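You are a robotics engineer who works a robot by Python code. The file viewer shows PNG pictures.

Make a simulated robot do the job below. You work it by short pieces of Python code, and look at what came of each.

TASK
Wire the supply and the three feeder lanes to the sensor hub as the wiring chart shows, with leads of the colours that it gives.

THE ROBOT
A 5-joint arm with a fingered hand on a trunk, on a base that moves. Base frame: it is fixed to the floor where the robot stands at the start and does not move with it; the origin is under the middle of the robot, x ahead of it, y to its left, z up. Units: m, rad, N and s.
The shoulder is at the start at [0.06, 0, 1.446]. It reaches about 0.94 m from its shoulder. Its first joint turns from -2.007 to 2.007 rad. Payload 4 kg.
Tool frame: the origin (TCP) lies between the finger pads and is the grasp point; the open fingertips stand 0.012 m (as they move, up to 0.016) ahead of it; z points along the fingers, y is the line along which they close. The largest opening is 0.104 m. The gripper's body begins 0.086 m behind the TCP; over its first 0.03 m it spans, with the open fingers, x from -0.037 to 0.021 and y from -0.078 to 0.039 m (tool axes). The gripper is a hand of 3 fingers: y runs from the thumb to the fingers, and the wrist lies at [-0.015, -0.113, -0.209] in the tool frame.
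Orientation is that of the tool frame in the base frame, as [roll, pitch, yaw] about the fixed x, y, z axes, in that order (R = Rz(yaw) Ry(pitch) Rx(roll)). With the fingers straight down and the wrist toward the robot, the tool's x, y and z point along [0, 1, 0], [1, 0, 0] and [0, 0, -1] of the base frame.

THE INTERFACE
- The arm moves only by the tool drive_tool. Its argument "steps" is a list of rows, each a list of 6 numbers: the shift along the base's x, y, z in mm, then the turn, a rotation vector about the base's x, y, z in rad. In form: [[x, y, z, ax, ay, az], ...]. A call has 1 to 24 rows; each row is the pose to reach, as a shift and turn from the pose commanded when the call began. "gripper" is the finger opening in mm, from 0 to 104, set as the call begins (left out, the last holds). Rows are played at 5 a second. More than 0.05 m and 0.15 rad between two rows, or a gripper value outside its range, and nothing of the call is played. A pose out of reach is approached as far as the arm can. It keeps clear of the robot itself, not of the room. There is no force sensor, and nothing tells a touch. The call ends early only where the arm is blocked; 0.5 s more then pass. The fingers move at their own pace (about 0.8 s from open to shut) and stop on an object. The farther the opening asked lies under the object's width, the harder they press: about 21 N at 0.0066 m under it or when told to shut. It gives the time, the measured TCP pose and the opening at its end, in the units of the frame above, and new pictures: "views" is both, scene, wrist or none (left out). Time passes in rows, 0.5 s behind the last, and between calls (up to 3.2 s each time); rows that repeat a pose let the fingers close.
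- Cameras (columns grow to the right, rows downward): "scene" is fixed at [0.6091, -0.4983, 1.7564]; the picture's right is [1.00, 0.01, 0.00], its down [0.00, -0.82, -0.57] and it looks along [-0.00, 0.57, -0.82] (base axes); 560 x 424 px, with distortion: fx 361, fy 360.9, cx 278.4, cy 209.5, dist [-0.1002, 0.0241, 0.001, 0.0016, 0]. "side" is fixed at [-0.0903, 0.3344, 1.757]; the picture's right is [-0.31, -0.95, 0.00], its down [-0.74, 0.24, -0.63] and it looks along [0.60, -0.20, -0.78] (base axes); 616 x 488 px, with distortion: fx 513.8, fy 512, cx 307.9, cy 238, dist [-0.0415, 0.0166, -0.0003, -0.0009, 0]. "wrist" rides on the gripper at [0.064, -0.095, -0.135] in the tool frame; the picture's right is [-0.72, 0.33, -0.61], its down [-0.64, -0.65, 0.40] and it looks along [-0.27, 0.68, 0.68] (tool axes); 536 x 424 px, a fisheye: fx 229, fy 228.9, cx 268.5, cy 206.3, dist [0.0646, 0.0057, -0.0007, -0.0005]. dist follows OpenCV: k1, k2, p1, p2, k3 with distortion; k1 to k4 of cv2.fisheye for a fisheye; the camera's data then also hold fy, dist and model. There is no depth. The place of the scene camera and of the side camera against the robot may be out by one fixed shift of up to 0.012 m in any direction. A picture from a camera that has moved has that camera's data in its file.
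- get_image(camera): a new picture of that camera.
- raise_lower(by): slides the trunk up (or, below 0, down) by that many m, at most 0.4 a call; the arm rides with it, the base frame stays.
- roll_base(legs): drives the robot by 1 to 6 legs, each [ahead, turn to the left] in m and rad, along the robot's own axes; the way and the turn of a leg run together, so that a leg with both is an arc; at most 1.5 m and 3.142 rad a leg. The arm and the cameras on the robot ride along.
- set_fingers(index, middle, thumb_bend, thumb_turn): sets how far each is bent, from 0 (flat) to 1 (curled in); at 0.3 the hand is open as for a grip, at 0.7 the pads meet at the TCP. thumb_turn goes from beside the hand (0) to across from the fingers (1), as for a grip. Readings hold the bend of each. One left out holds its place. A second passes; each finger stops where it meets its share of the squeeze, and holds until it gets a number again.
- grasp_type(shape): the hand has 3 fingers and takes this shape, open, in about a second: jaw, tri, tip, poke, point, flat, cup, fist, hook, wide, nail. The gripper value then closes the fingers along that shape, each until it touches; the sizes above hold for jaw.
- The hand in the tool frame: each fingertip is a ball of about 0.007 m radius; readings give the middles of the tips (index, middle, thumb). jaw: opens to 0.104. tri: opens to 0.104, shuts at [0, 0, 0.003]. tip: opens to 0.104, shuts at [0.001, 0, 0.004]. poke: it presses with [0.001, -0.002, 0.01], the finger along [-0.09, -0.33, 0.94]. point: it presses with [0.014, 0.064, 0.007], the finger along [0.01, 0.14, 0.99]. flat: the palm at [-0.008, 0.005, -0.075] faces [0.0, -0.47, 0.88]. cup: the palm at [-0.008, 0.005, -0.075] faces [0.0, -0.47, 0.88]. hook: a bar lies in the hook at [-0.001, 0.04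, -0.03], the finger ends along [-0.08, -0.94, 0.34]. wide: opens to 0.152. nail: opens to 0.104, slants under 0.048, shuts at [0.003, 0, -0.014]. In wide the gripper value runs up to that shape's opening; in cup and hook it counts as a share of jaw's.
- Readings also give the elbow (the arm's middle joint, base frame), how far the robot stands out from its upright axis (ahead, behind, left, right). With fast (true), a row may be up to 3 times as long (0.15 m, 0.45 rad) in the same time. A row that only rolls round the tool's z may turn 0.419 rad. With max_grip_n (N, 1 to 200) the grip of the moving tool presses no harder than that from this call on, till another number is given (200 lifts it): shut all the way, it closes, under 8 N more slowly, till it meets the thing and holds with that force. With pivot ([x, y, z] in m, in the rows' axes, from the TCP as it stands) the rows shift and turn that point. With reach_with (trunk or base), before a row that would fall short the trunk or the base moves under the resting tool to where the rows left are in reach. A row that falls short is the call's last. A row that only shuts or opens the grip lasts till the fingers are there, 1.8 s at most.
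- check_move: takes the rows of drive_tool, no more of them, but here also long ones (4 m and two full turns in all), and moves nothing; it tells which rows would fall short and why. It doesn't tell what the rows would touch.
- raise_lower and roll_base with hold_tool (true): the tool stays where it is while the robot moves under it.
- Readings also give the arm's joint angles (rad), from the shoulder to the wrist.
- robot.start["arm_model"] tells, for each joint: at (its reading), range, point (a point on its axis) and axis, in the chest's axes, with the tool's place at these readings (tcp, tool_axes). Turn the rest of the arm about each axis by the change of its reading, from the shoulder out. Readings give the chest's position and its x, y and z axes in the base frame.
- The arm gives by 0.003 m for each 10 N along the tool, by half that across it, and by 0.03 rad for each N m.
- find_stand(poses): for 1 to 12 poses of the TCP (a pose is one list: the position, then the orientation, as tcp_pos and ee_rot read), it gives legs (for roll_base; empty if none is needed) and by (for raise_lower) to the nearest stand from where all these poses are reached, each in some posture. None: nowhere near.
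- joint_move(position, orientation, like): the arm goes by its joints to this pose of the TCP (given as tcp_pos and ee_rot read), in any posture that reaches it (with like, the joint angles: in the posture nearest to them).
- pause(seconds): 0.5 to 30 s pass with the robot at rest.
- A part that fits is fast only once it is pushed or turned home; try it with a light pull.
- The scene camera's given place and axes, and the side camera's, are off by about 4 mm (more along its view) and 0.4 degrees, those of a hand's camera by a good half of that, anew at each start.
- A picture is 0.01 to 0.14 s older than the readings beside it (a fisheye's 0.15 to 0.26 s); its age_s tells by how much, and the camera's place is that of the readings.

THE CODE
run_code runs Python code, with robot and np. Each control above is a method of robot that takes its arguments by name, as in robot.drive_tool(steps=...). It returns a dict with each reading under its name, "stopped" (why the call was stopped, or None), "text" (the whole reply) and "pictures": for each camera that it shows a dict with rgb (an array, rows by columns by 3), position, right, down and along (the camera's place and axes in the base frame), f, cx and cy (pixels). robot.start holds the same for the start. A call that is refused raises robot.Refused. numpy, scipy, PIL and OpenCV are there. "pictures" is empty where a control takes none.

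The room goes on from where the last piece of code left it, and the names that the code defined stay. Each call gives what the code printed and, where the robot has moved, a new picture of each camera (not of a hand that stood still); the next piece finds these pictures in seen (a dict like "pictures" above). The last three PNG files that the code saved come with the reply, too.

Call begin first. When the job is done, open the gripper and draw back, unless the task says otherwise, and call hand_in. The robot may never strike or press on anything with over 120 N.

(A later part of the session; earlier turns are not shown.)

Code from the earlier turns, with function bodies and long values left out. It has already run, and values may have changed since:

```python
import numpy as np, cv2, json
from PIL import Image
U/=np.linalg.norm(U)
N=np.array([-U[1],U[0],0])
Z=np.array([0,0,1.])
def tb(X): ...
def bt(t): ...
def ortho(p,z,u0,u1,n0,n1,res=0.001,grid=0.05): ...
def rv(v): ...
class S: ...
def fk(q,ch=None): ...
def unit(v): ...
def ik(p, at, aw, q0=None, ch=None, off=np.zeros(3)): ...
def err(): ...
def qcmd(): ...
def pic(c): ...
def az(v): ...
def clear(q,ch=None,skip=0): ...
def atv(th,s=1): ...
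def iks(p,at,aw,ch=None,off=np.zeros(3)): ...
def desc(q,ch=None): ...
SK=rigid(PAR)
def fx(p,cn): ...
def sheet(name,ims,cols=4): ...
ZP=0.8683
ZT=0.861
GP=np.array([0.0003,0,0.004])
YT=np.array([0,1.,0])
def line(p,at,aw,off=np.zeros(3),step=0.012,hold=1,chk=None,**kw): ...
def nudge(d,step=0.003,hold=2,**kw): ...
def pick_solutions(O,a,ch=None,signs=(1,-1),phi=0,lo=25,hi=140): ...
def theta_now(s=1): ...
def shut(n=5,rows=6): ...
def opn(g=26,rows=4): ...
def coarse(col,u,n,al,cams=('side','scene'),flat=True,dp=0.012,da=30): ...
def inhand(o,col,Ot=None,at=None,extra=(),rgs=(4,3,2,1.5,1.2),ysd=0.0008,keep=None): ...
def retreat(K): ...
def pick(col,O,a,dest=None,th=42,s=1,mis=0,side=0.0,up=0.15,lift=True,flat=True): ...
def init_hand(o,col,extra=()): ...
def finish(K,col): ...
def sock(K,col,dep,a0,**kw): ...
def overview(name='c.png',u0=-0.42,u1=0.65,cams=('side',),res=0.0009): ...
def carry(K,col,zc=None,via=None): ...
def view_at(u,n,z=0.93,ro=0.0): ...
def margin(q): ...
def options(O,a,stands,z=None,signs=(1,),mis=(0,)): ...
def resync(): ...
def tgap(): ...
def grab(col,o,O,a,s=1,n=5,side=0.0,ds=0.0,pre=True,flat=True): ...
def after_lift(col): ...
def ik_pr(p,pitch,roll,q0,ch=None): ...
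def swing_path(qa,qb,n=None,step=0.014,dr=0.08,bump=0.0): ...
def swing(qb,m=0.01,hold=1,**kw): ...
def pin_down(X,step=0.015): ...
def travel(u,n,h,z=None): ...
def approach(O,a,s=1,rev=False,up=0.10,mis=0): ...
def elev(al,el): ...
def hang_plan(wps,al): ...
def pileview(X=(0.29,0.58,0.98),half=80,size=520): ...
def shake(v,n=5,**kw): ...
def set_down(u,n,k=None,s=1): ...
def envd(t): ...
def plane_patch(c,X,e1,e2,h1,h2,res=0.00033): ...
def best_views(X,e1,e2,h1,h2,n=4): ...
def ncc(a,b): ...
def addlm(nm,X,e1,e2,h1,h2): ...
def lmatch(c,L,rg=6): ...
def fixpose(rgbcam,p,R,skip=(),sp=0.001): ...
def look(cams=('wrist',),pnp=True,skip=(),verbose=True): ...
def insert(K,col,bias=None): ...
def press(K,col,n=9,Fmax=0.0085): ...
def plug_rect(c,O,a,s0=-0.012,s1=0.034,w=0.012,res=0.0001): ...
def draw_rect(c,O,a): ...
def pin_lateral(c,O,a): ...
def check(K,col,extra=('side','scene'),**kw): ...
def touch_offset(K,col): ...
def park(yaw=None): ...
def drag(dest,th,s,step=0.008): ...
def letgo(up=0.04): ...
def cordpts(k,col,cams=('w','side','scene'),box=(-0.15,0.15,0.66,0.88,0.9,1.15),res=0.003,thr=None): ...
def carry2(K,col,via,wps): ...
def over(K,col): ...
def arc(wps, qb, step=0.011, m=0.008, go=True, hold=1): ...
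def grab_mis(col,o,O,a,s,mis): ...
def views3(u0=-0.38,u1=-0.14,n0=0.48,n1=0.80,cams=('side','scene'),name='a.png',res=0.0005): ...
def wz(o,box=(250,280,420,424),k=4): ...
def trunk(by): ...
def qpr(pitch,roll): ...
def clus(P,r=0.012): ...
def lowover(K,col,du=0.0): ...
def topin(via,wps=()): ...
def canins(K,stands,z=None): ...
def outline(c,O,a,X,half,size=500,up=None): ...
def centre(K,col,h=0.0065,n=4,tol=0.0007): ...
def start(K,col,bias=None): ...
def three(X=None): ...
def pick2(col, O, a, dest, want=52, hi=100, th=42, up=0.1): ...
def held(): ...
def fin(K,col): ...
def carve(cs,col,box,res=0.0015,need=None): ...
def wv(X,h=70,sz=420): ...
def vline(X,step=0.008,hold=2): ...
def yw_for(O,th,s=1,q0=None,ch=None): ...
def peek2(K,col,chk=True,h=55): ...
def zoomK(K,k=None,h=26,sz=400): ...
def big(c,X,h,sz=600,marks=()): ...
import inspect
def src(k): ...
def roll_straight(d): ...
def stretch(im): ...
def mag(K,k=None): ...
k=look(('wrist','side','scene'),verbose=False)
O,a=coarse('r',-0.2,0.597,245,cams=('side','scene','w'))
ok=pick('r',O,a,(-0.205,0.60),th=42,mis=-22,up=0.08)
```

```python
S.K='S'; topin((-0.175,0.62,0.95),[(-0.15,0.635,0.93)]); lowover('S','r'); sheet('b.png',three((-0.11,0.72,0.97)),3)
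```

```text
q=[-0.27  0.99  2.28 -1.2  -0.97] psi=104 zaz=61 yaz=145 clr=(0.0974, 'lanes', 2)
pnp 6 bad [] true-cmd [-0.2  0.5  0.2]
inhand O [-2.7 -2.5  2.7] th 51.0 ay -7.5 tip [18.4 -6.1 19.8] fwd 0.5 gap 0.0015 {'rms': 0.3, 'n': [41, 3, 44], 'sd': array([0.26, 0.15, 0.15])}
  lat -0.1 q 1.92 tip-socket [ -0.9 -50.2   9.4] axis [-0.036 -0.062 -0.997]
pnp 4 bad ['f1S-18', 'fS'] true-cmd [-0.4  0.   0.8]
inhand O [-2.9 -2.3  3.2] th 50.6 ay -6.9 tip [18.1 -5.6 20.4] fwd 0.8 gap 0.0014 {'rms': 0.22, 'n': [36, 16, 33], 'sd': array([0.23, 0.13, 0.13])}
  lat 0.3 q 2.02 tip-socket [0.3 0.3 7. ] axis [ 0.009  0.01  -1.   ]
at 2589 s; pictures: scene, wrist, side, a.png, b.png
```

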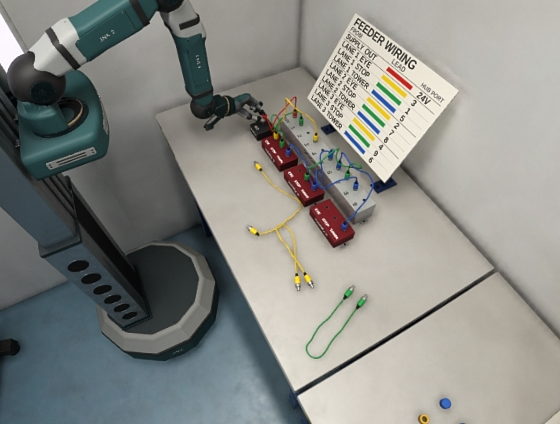

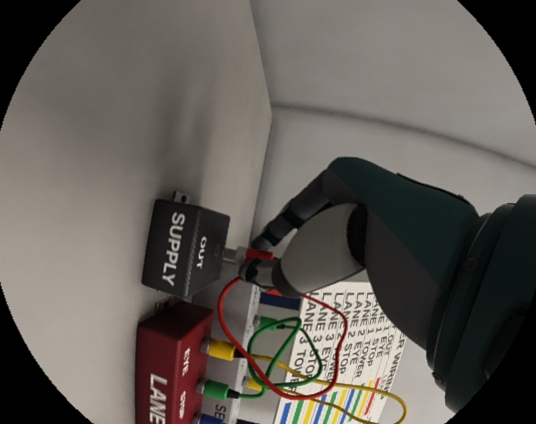

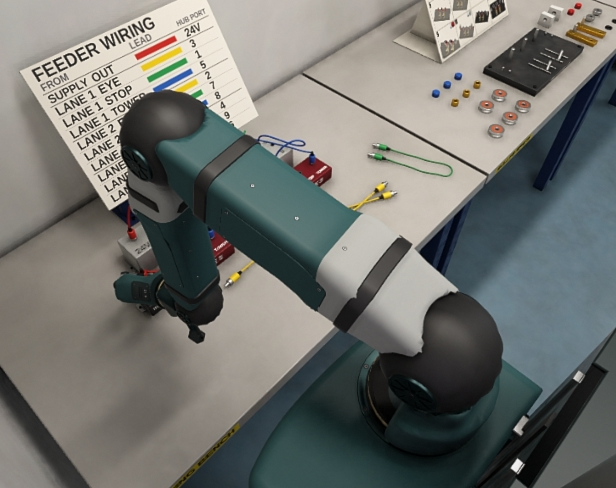

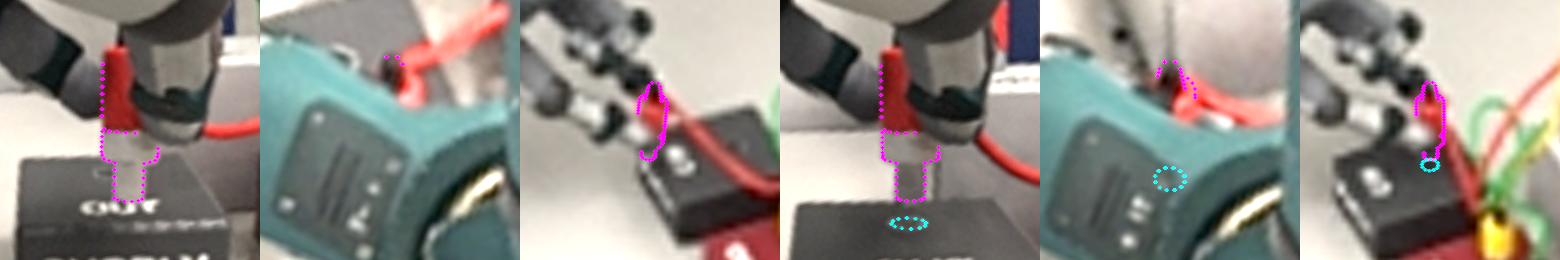

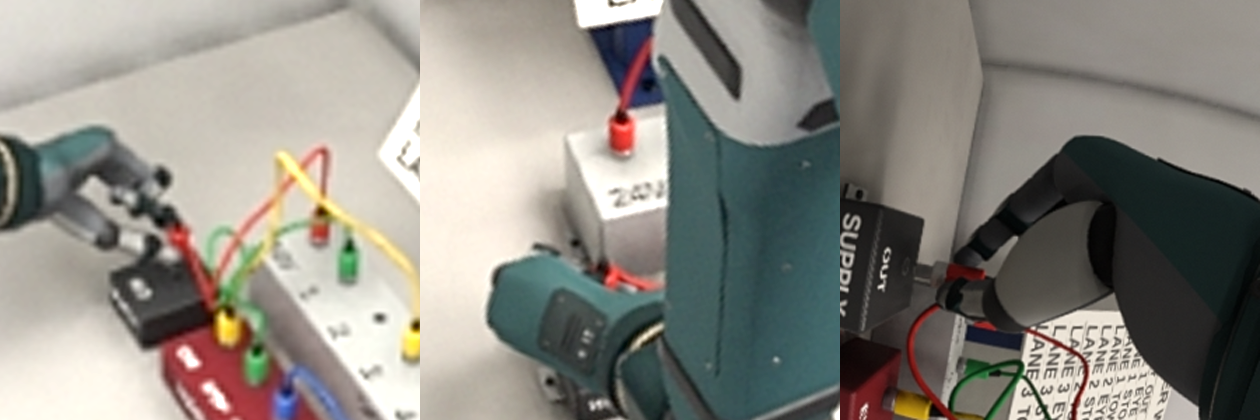

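```python
K='S'; ok=start(K,'r'); print(ok,S.dep)
sheet('b.png',S.ims[-5:],6); sheet('a.png',mag(K,S.k),4)
```

```text
dep 2.3 lean 2,2 give 0.5 pnp 3 al -4.0 fw 0.7 gap 0
 dep 2.6 lean -1,-1 give 1.0 pnp 3 al -4.4 fw 1.4 gap 1
 dep 2.8 lean 0,-1 give 2.4 pnp 3 al -4.1 fw 1.4 gap 1
 dep 4.3 lean -1,-2 give 2.0 pnp 3 al -4.1 fw 1.4 gap 1
   kinematic depth 5.1
True 0.004263578204783507
at 2604 s; pictures: scene, wrist, side, b.png, a.png
```

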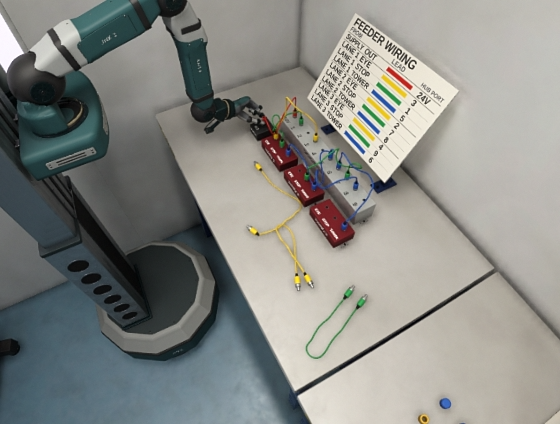

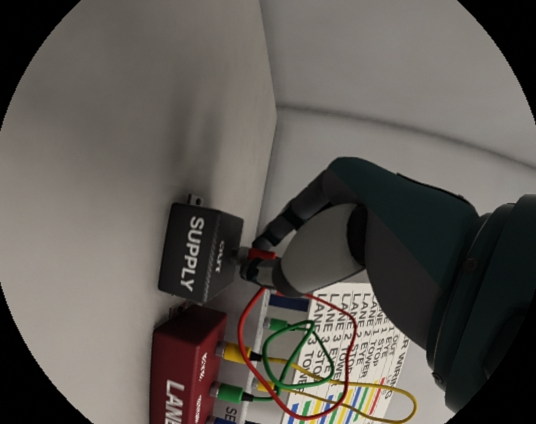

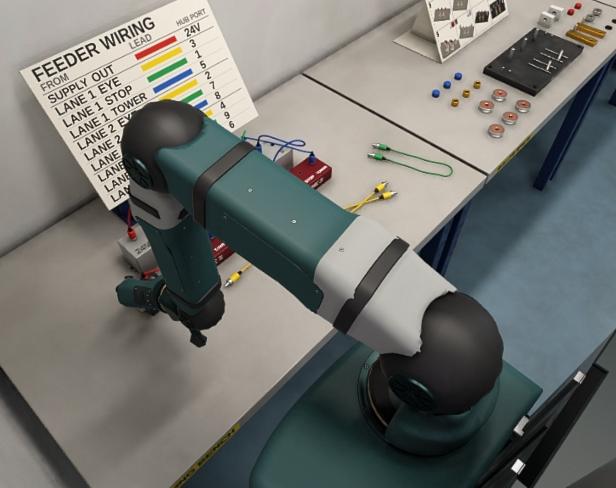

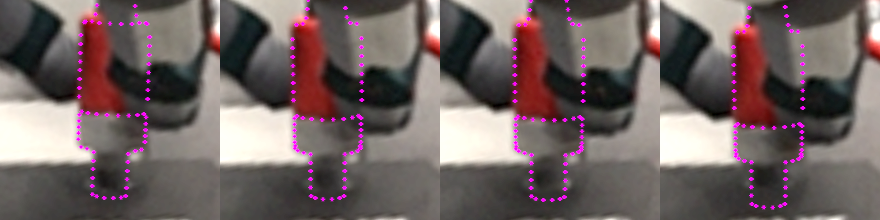

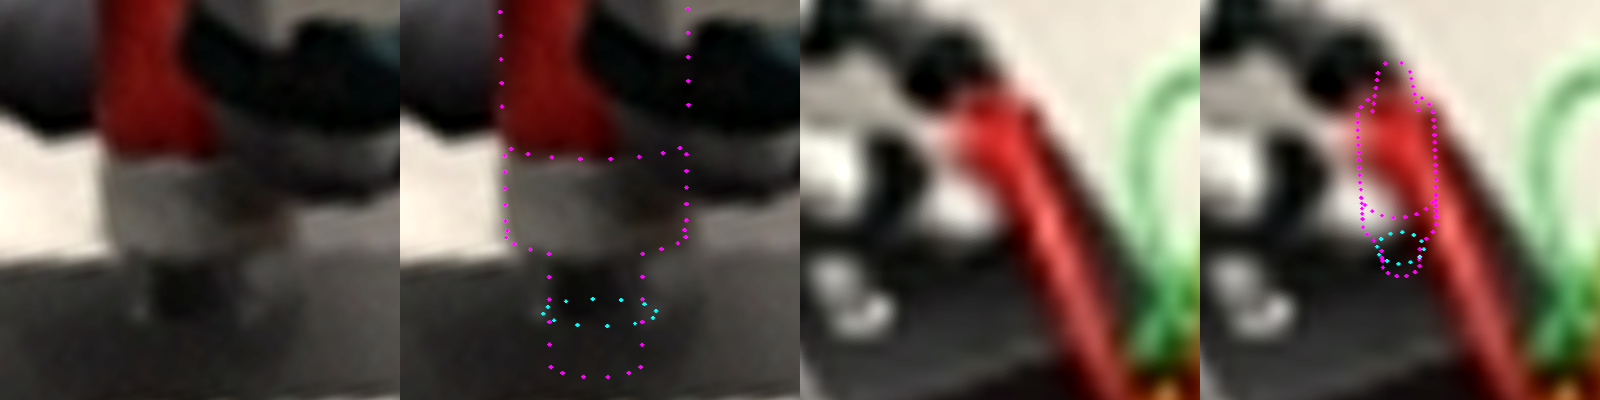

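```python
ok=fin('S','r')
```

```text
dep 4.6 lean -0,0 give 0.6 pnp 5 al 19.9 fw -1.0 gap 26
 dep 4.7 lean 1,1 give -0.3 pnp 4 al 2.4 fw -1.0 gap 26
shut gap 0.0064
 dep 5.9 lean 1,7 give -0.3 pnp 4 al 2.6 fw 1.5 gap 6
 dep 5.8 lean -1,4 give 0.6 pnp 5 al 2.7 fw 1.3 gap 6
 dep 5.8 lean -1,3 give 2.3 pnp 4 al 2.3 fw 1.8 gap 6
 dep 6.3 lean -1,4 give 3.7 pnp 4 al 2.3 fw 2.6 gap 6
 dep 6.1 lean -0,1 give 5.1 pnp 4 al 1.4 fw 1.6 gap 6
 dep 5.9 lean -1,-1 give 6.6 pnp 4 al 1.3 fw 1.5 gap 6
 dep 8.9 lean 1,2 give 5.6 pnp 4 al 0.9 fw 1.3 gap 7
 dep 10.1 lean -3,-1 give 5.0 pnp 4 al -0.3 fw 0.6 gap 7
 dep 10.5 lean -1,0 give 0.7 pnp 5 al 25.2 fw -0.7 gap 27
SEATED S
at 2638 s; pictures: scene, wrist, side, b.png
```

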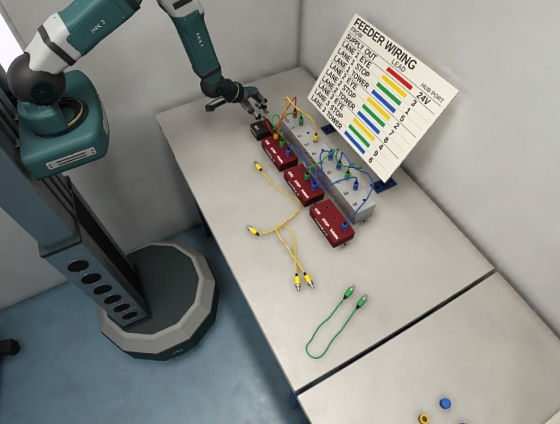

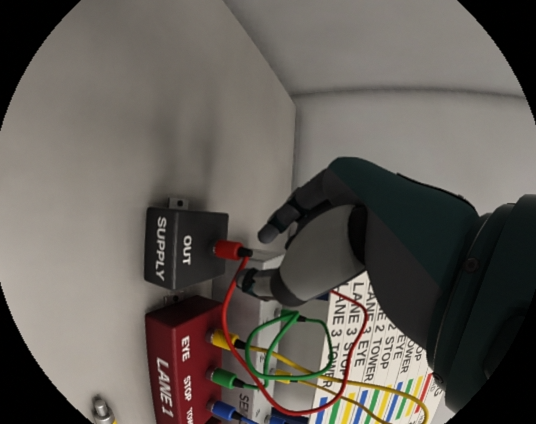

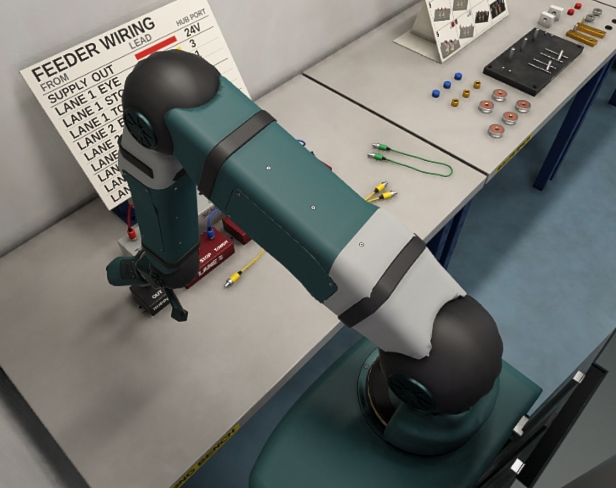

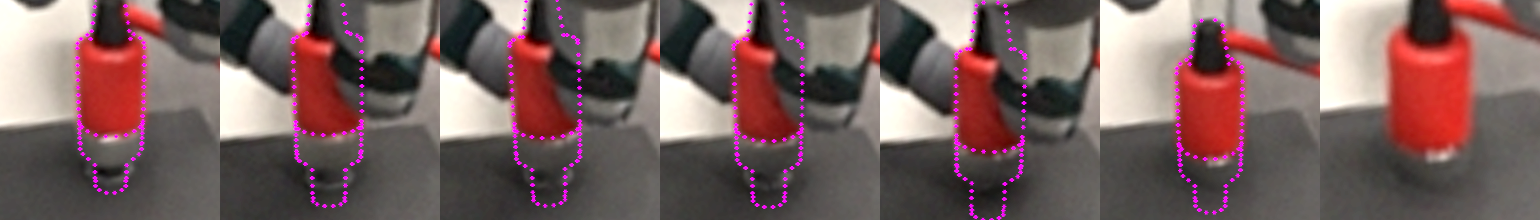

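```python
retreat('S'); S.K=None; nudge(-N*0.05,step=0.02,hold=0)
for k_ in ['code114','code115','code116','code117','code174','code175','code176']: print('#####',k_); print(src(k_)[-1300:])
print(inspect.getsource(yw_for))
```

```text
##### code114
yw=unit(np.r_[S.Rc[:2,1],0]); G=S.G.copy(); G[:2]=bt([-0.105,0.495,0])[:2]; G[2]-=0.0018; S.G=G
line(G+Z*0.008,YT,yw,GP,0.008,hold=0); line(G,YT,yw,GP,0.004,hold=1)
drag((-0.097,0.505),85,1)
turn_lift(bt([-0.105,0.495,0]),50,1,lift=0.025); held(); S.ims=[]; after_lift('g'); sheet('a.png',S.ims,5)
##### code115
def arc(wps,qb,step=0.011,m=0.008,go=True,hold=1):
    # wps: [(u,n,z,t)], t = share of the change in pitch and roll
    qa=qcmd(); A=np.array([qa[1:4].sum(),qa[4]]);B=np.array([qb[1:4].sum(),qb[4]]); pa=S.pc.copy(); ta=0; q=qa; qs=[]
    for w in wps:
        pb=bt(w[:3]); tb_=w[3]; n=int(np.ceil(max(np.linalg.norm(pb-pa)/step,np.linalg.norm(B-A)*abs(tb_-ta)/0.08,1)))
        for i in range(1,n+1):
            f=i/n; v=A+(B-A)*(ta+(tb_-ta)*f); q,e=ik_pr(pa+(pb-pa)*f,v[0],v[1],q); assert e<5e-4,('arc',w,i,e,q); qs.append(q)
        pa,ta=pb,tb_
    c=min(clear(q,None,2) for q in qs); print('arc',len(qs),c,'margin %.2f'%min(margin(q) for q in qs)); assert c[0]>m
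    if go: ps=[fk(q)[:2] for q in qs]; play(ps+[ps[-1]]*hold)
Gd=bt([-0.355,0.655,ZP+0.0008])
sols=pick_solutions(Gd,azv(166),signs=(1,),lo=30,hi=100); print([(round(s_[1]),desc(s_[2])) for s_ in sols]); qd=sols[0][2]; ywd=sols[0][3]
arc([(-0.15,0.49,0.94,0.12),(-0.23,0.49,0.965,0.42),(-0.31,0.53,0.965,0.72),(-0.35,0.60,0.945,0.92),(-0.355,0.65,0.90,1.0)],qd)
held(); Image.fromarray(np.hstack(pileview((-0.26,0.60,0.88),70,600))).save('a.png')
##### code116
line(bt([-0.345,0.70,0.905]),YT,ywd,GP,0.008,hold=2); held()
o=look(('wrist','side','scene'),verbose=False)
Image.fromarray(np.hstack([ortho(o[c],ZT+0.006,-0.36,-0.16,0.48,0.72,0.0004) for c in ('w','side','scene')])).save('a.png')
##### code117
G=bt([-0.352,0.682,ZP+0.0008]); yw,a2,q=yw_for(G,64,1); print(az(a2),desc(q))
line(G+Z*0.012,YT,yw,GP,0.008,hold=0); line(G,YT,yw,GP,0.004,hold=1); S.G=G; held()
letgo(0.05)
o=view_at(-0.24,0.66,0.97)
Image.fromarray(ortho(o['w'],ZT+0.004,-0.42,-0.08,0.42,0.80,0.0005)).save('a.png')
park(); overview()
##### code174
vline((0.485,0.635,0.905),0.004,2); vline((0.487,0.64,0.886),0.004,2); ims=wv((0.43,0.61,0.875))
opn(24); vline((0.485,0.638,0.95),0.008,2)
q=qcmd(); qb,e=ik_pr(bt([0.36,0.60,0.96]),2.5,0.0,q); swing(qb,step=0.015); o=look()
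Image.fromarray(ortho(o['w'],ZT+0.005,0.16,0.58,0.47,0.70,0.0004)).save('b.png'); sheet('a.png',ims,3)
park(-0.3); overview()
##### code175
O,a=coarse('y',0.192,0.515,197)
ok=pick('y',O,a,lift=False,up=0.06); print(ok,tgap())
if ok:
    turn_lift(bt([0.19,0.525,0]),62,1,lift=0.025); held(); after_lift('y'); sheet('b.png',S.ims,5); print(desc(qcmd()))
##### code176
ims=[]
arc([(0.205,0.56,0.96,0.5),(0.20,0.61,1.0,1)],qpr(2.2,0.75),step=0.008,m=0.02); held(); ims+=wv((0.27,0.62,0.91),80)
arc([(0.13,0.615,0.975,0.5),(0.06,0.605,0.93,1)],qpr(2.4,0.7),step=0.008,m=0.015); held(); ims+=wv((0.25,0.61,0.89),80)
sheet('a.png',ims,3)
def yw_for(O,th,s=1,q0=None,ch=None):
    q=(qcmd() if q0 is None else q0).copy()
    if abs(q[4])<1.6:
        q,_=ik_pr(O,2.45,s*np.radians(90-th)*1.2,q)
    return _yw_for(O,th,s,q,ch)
at 2642 s; pictures: scene, wrist, side
```

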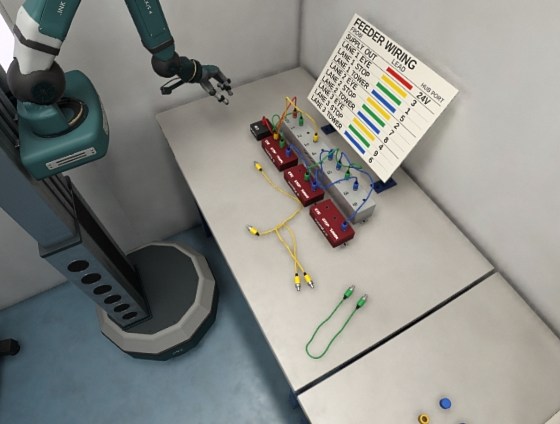

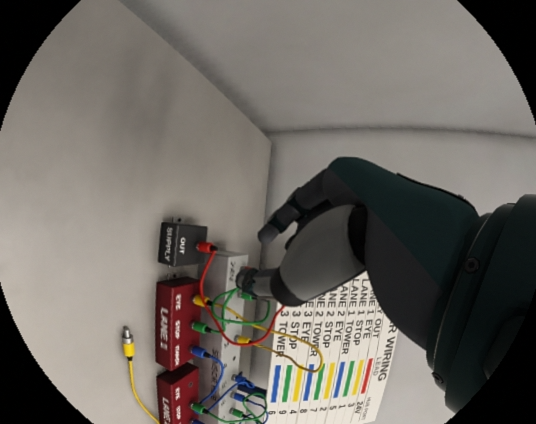

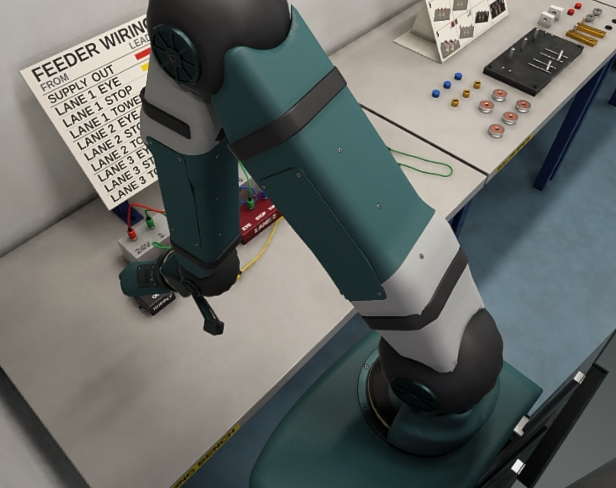

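```python
S.side=fx(pic('side'),'side'); S.scene=fx(pic('scene'),'scene')
OC1,aC1=coarse('y',0.432,0.547,0,cams=('scene',)); OC2,aC2=coarse('y',0.425,0.515,335,cams=('scene',))
options(OC1,aC1,[(0.2,0.075),(0.27,0.075),(0.33,0.075),(0.40,0.075),(0.48,0.075),(0.55,0.075)],mis=(0,))
```

```text
coarse [0.4283 0.5462 0.8683] az 358 a_z 0.00 score 5.6 {'rms': 0.28, 'n': [76], 'sd': array([0.2 , 0.28, 0.3 ])}
coarse [0.4187 0.5182 0.8683] az 335 a_z 0.00 score 5.6 {'rms': 0.28, 'n': [77], 'sd': array([0.19, 0.29, 0.3 ])}
(0.2, 0.075) mis 0 s 1 th 110 margin 0.41 q=[0.01 1.43 1.04 1.4  2.59] psi=63 zaz=178 yaz=-92 clr=(0.018, 'table', 2)
(0.27, 0.075) mis 0 s 1 th 103 margin 0.22 q=[-0.    1.33  1.26  1.23  2.78] psi=72 zaz=178 yaz=-92 clr=(0.0188, 'table', 2)
(0.33, 0.075) mis 0 s 1 th 97 margin 0.05 q=[-0.02  1.28  1.37  1.14  2.95] psi=79 zaz=178 yaz=-92 clr=(0.0192, 'table', 2)
(0.48, 0.075) mis 0 s 1 th 81 margin 0.11 q=[-0.06  1.3   1.36  1.14 -2.89] psi=100 zaz=-2 yaz=-92 clr=(0.019, 'table', 2)
(0.55, 0.075) mis 0 s 1 th 74 margin 0.31 q=[-0.07  1.36  1.22  1.25 -2.69] psi=109 zaz=-2 yaz=-92 clr=(0.0183, 'table', 2)
at 2642 s; pictures: none, as the robot has not moved
```

```python
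travel(0.2,0.07,90); park(-0.4); overview(cams=('side','scene'),u0=-0.1)
OC1,aC1=coarse('y',0.4283,0.546,358); OC2,aC2=coarse('y',0.419,0.518,335)
for s,th,q,yw in pick_solutions(OC1,aC1,signs=(1,)): print(round(th),desc(q),margin(q))
```

```text
base (0.0715, 'bench2', 0) [[0.0, -1.578], [0.286, 0.0], [0.0, 1.607]]
stand [ 0.202  0.074 93.698] None (array([0.7, 1.6, 1.8]), array([-0.   , -0.002,  0.002]))
resync [1.  3.3 2.2] [1.2 1.7 2.9]
coarse [0.4281 0.546  0.8683] az 0 a_z 0.00 score 11.1 {'rms': 0.29, 'n': [73, 79], 'sd': array([0.17, 0.19, 0.23])}
coarse [0.4188 0.5187 0.8684] az 339 a_z 0.01 score 11.6 {'rms': 0.31, 'n': [65, 83], 'sd': array([0.16, 0.2 , 0.21])}
117 q=[0.6  1.52 0.87 1.53 2.44] psi=59 zaz=-180 yaz=-90 clr=(0.017, 'table', 2) 0.4726299743285953
at 2658 s; pictures: scene, wrist, side, c.png
```

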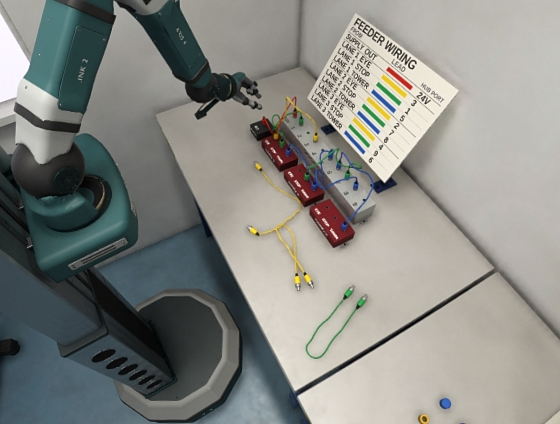

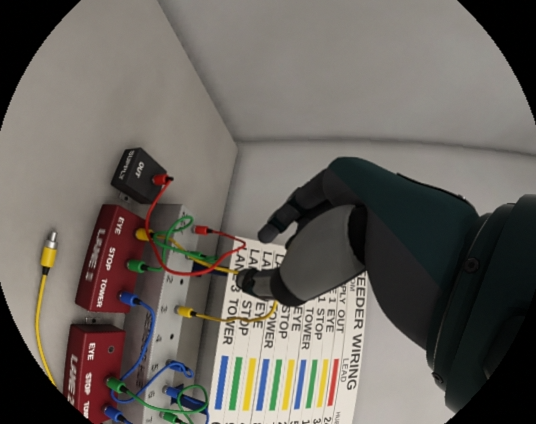

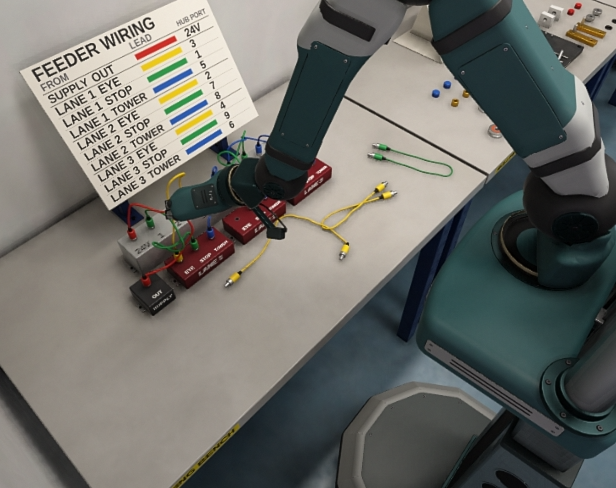

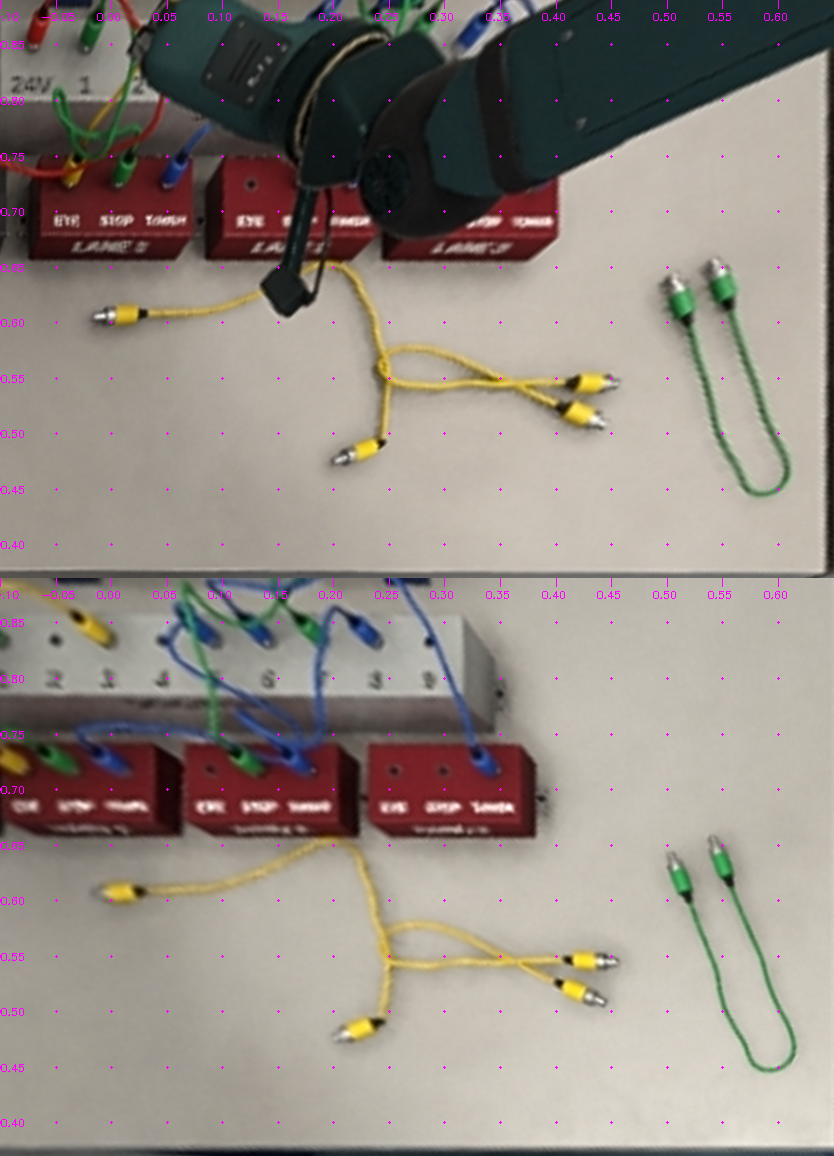

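```python
def approach(O,a,s=1,rev=False,up=0.10,mis=0):
    ah=rv(Z*np.radians(mis))@unit([a[0],a[1],0]); sols=pick_solutions(O,ah,signs=(s,),lo=36,hi=142)
    s,th,q,yw=max(sols,key=lambda x_:clear(x_[2],None,2)[0]); print('  sol',round(th),desc(q))
    qm,e=ik(O+Z*up-ah*0.02*s,YT,yw,q,None,GP); assert e<1e-3,e
    if abs(S.r['finger_gap']-0.026)>0.004: opn(26,1)
    swing(qm,step=0.025,dr=0.085,m=0.02,hold=0); return ah
swing(np.array([0.65,0.6,2.3,-0.6,0.0]),step=0.025,dr=0.08,m=0.03,hold=0)
ok=pick('y',OC1,aC1,lift=False,side=-0.0035,up=0.08); print(ok,tgap(),theta_now(1),desc(qcmd()))
```

```text
sol 117 q=[0.6  1.52 0.87 1.53 2.44] psi=59 zaz=-180 yaz=-90 clr=(0.017, 'table', 2)
plug [0.4285 0.5477 0.8683] az 358.6 a_z -0.001 score 10.1 {'rms': 0.34, 'n': [78], 'sd': array([0.13, 0.09, 0.1 ])}
plug [0.4284 0.5486 0.8684] az 356.9 a_z 0.000 score 8.1 {'rms': 0.28, 'n': [57], 'sd': array([0.18, 0.16, 0.1 ])}
   off along 0.5 side -1.2 yaw -2
shut gap 0.0083
True 0.0096 114.29028431454603 q=[0.59 1.51 0.87 1.52 2.5 ] psi=60 zaz=179 yaz=-91 clr=(0.0162, 'table', 2)
at 2678 s; pictures: scene, wrist, side, a.png
```

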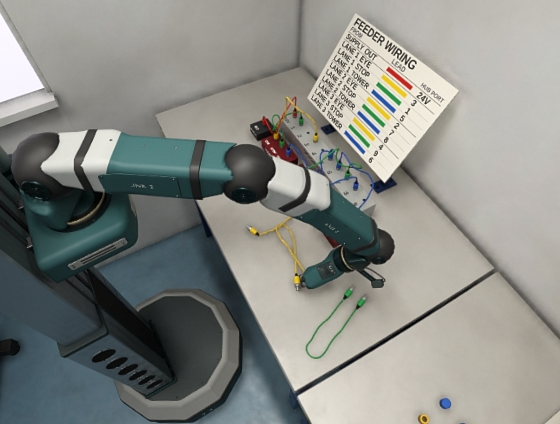

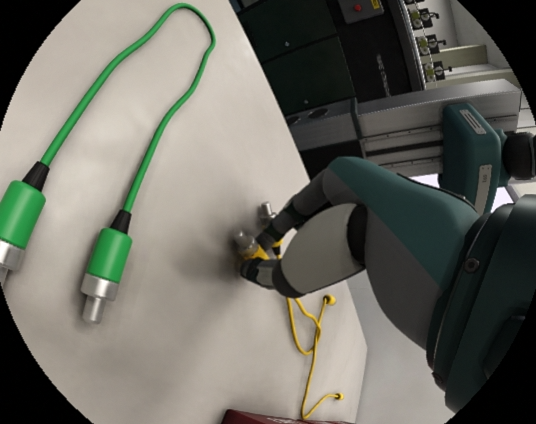

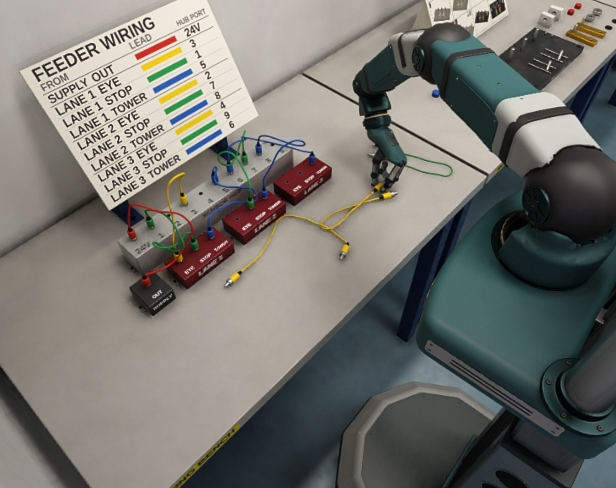

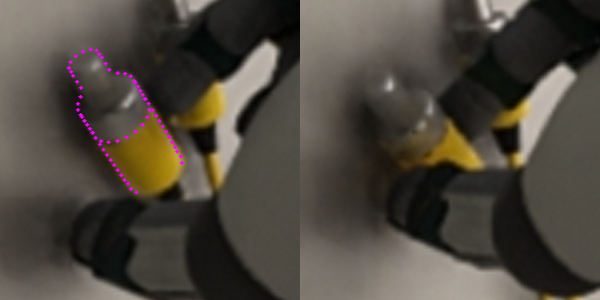

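```python
shut(8,3); yw=unit(np.r_[S.Rc[:2,1],0]); G=S.G.copy()
line(G+Z*0.008,YT,yw,GP,0.005,hold=0); line(G+Z*0.03-U*0.004,YT,yw,GP,0.008,hold=1); held()
S.at=atv(114,1); S.Ot=np.array([-0.0005,-0.002,0.005])
for pt in (2.3,2.5,2.7):
    q,e=ik_pr(bt([0.26,0.56,1.03]),pt,1.15,np.array([0,1,2,-0.5,1])); print(pt,e,margin(q),np.round(tb(fk(q)[1]@S.at),2))
arc([(0.40,0.545,0.945,0.2),(0.345,0.55,1.0,0.6),(0.26,0.56,1.03,1)],qpr(2.55,1.15),step=0.008,m=0.015); held()
sheet('a.png',wv((0.27,0.55,0.91),80),3)
```

```text
shut gap 0.0073
2.3 2.857786233626119e-08 0.04538408161929208 [-0.06  0.4   0.91]
2.5 2.0255380268331418e-07 0.10784902312384581 [-0.02  0.57  0.82]
2.7 1.6947182634841363e-14 0.21234375196706567 [0.02 0.72 0.69]
arc 29 (0.0532, 'table', 2) margin 0.13
at 2689 s; pictures: scene, wrist, side, a.png
```

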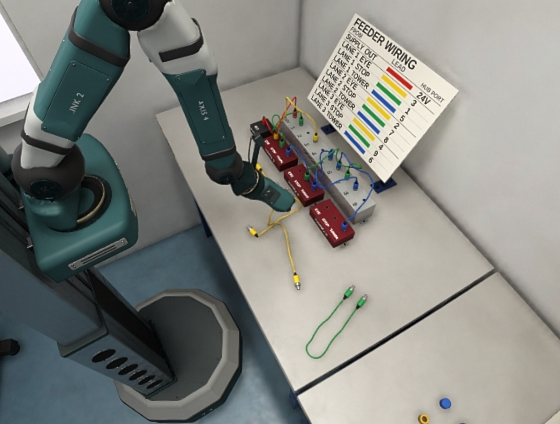

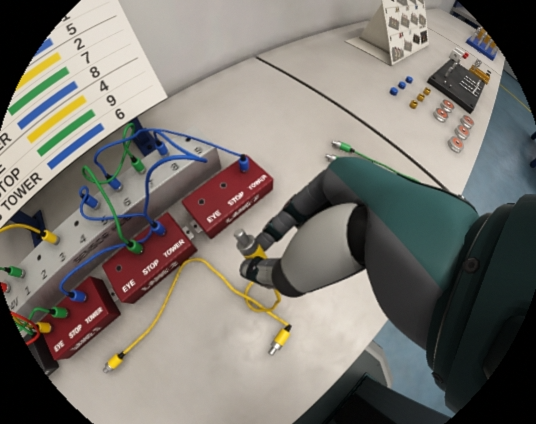

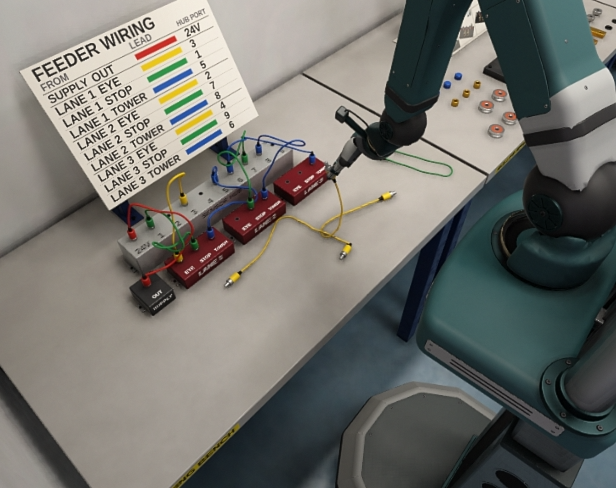

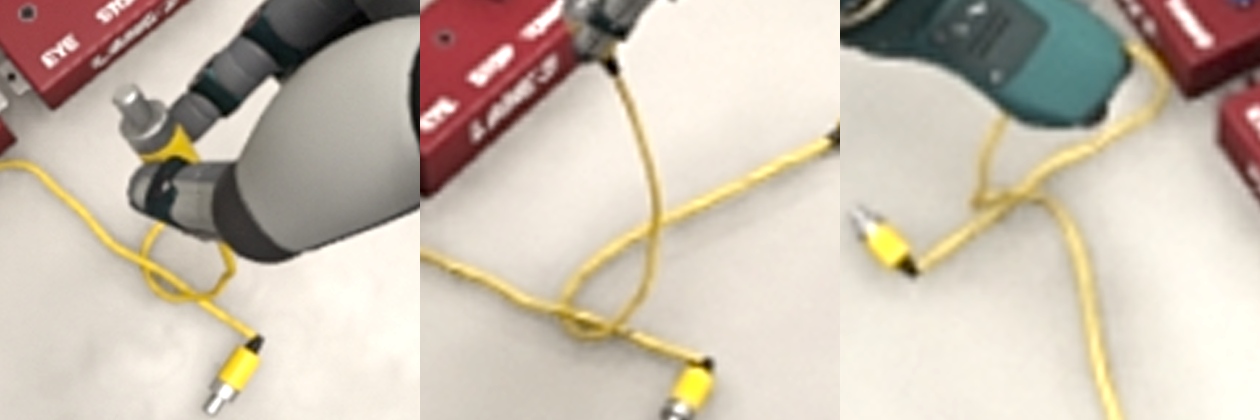

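```python
Gd=bt([0.07,0.535,ZP+0.0008]); yw,a2,qd=yw_for(Gd,114,1); print(az(a2),desc(qd))
arc([(0.16,0.55,1.0,0.2),(0.095,0.54,0.945,0.6),(0.07,0.535,0.90,1)],qd,step=0.008,m=0.015); held()
k=look(('wrist','side','scene')); init_hand(k,'y'); inhand(k,'y',extra=('side','scene'),rgs=(5,4,3,2,1.5))
sheet('a.png',wv((0.17,0.55,0.88),90),3)
```

```text
-132.52950617149574 q=[-0.27  1.14  2.22 -0.97 -0.64] psi=109 zaz=47 yaz=137 clr=(0.0183, 'table', 2)
arc 34 (0.0454, 'table', 2) margin 0.12
pnp 3 bad [] true-cmd [ 0.1  1.2 -0.8]
inhand O [ 1.4 -0.5  4.4] th 116.7 ay -4.7 tip [25.8 -2.7 -7.9] fwd 0.9 gap 0.0072 {'rms': 0.29, 'n': [47, 44, 28], 'sd': array([0.29, 0.26, 0.32])}
at 2697 s; pictures: scene, wrist, side, a.png
```

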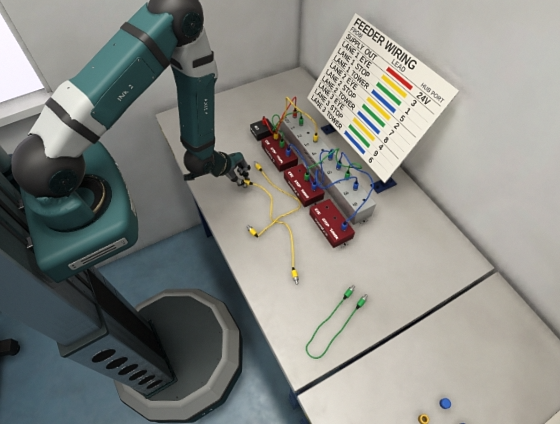

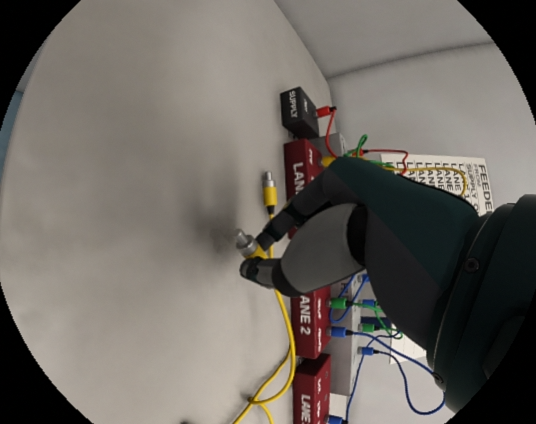

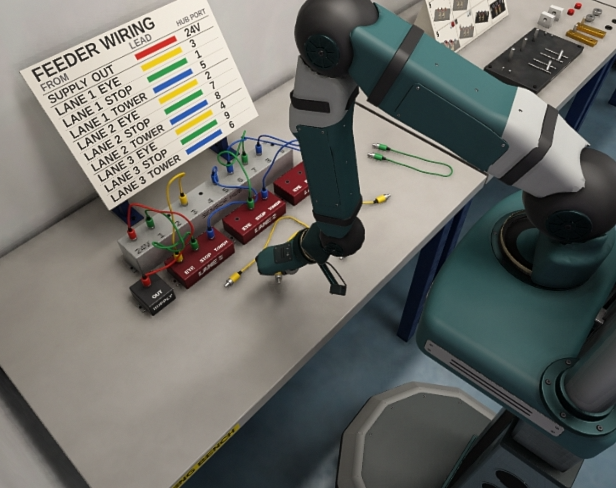

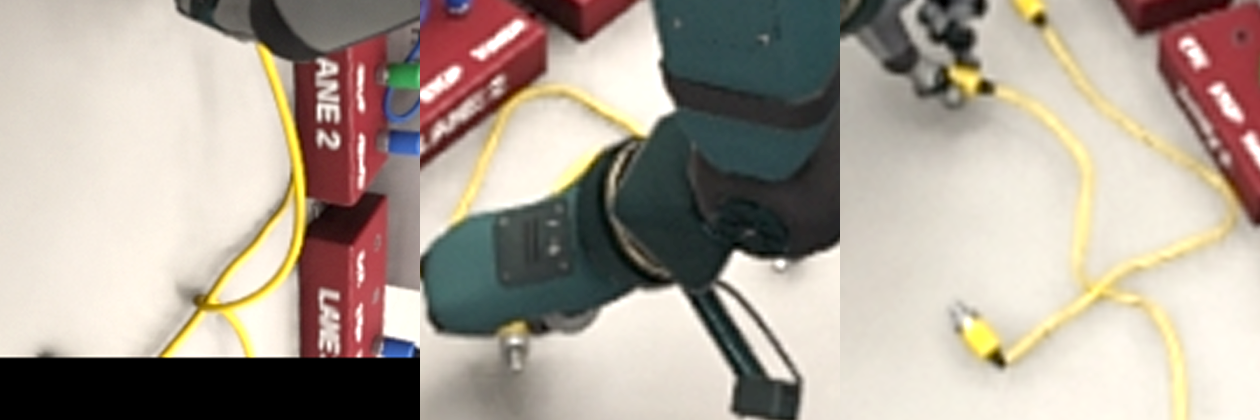

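```python
set_down(0.068,0.532,k); drag((0.06,0.53),70,1); letgo(0.07)
q=qcmd(); qb,e=ik_pr(bt([0.27,0.60,0.96]),2.5,0.0,q); swing(qb,step=0.02,dr=0.08); o=look()
Image.fromarray(ortho(o['w'],ZT+0.005,0.0,0.36,0.44,0.68,0.0004)).save('b.png')
park(-0.45); overview(cams=('side','scene'),u0=-0.15)
```

```text
pnp 19 bad [] true-cmd [ 1.6 -0.4 -0.5]
at 2716 s; pictures: scene, wrist, side, b.png, c.png
```

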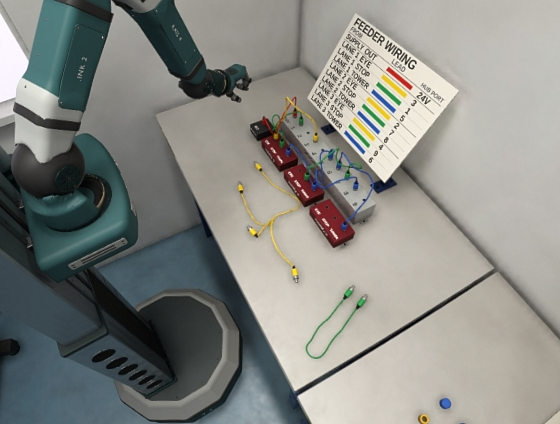

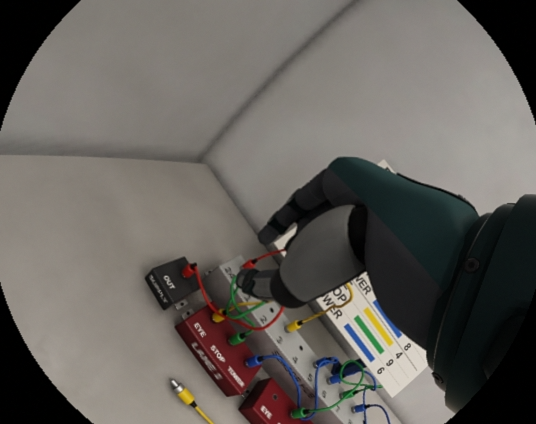

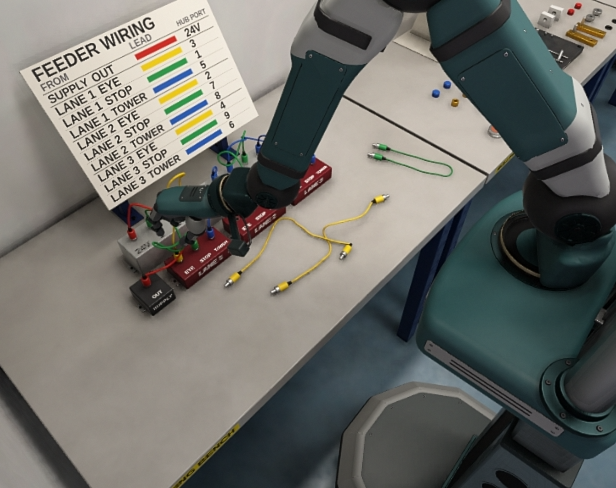

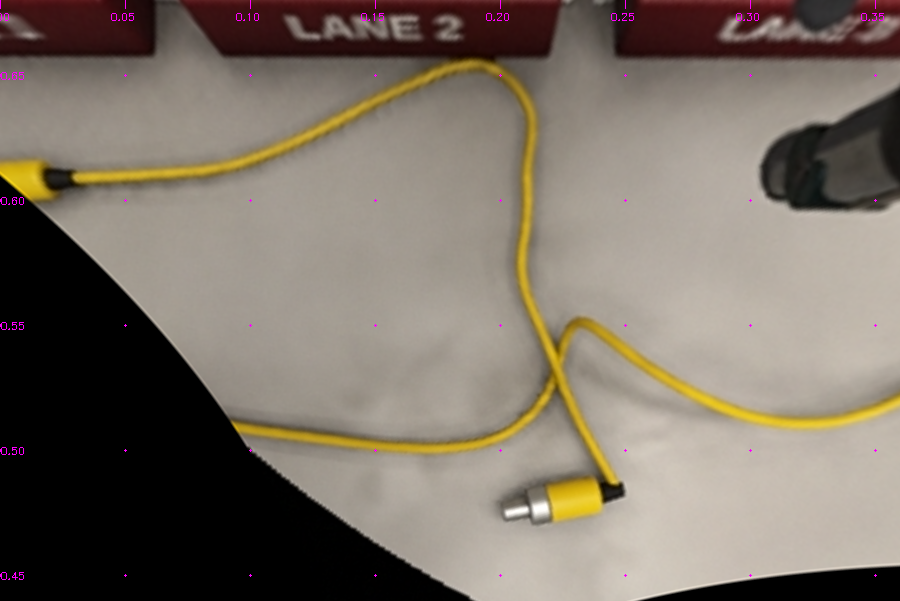

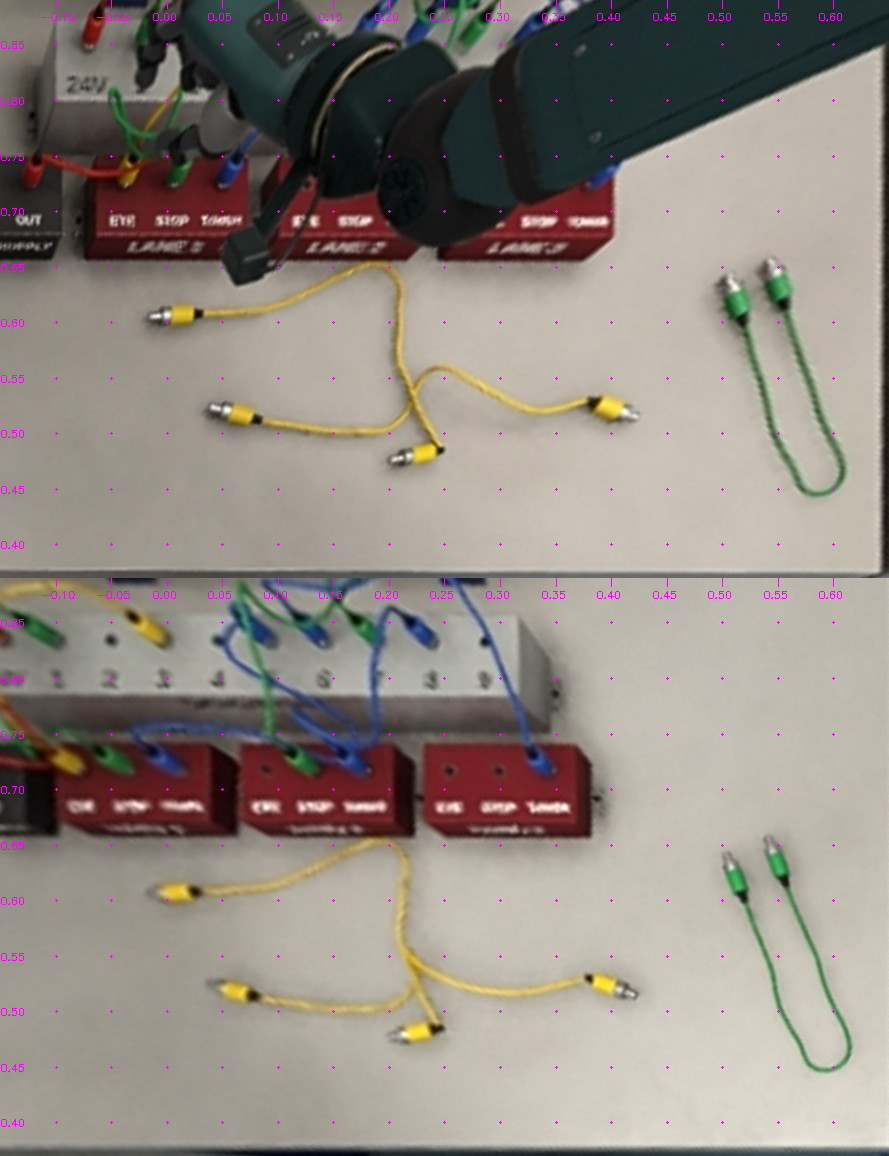

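```python
O,a=coarse('y',0.229,0.481,190)
for s,th,q,yw in pick_solutions(O,a,signs=(1,)): print(round(th),desc(q),round(margin(q),2))
for d_ in [(0.12,0.575),(0.14,0.585)]:
    for th in (100,42):
        yw,a2,q=yw_for(bt([*d_,ZP]),th,1); print(d_,th,round(az(a2)%360),desc(q),round(margin(q),2))
for th in (48,36):
    for q in iks(SK['2']+Z*0.003,atv(th),-Z):
        if q[3]<0.5: print(th,desc(q),round(margin(q),2))
```

```text
coarse [0.2276 0.4819 0.8678] az 191 a_z -0.01 score 10.0 {'rms': 0.3, 'n': [80, 71], 'sd': array([0.2 , 0.18, 0.23])}
102 q=[ 0.15  1.14  2.37 -1.05 -0.35] psi=85 zaz=11 yaz=101 clr=(0.0183, 'table', 2) 0.2
(0.12, 0.575) 100 202 q=[-0.1   1.1   2.11 -0.74 -0.28] psi=100 zaz=22 yaz=112 clr=(0.019, 'table', 2) 0.45
(0.12, 0.575) 42 140 q=[-0.02  1.38  2.13 -1.38  1.07] psi=95 zaz=140 yaz=50 clr=(0.0063, 'table', 5) 0.43
(0.14, 0.585) 100 200 q=[-0.06  1.1   2.09 -0.72 -0.28] psi=97 zaz=20 yaz=110 clr=(0.019, 'table', 2) 0.47
(0.14, 0.585) 42 138 q=[ 0.03  1.38  2.12 -1.36  1.07] psi=92 zaz=138 yaz=48 clr=(0.0063, 'table', 5) 0.45
48 q=[-0.26  1.24  1.49 -0.6  -1.07] psi=108 zaz=63 yaz=153 clr=(-0.0086, 'plugs', 4) 1.08
36 q=[-0.25  1.21  1.43 -0.37 -0.88] psi=108 zaz=56 yaz=146 clr=(-0.0109, 'plugs', 4) 1.14
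at 2716 s; pictures: none, as the robot has not moved
```

```python
swing(np.array([0.1,0.7,2.4,-0.7,-0.2]),step=0.025,dr=0.08,m=0.03,hold=0)
ok=pick('y',O,a,lift=False,up=0.06); print(ok,tgap(),theta_now(1))
if ok:
    yw=unit(np.r_[S.Rc[:2,1],0]); G=S.G.copy(); th=theta_now(1)
    line(G+Z*0.008,YT,yw,GP,0.005,hold=0); line(G+Z*0.035,YT,yw,GP,0.008,hold=1); held(); S.at=atv(th,1); S.Ot=np.array([-0.0005,-0.002,0.005])
    Gd=bt([0.125,0.57,ZP+0.0008]); yw,a2,qd=yw_for(Gd,th,1)
    arc([(0.21,0.52,0.95,0.3),(0.16,0.555,0.95,0.7),(0.125,0.57,0.90,1)],qd,step=0.008,m=0.015); held()
    k=look(('wrist','side','scene')); init_hand(k,'y'); inhand(k,'y',extra=('side','scene'),rgs=(5,4,3,2,1.5))
    sheet('b.png',wv((0.17,0.57,0.88),90),3)
```

```text
sol 102 q=[ 0.15  1.14  2.37 -1.05 -0.35] psi=85 zaz=11 yaz=101 clr=(0.0183, 'table', 2)
pnp 6 bad ['t1T', 't2S', 't2T'] true-cmd [ 1.1 -1.9 -0.2]
plug [0.2284 0.4816 0.8683] az 190.3 a_z -0.000 score 9.6 {'rms': 0.24, 'n': [62], 'sd': array([0.13, 0.08, 0.1 ])}
plug [0.2275 0.4816 0.8683] az 190.8 a_z 0.001 score 7.6 {'rms': 0.24, 'n': [47], 'sd': array([0.16, 0.13, 0.1 ])}
   off along 1.7 side -0.8 yaw 1
shut gap 0.0105
True 0.0101 102.04624926943507
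arc 24 (0.0466, 'table', 2) margin 0.12
pnp 14 bad [] true-cmd [ 1.6 -0.6  0.9]
inhand O [ 1.6 -2.4  4.1] th 93.9 ay -2.4 tip [28.9 -3.5  2.2] fwd 0.6 gap 0.01 {'rms': 0.28, 'n': [34, 63, 40], 'sd': array([0.32, 0.17, 0.37])}
at 2738 s; pictures: scene, wrist, side, a.png, b.png
```

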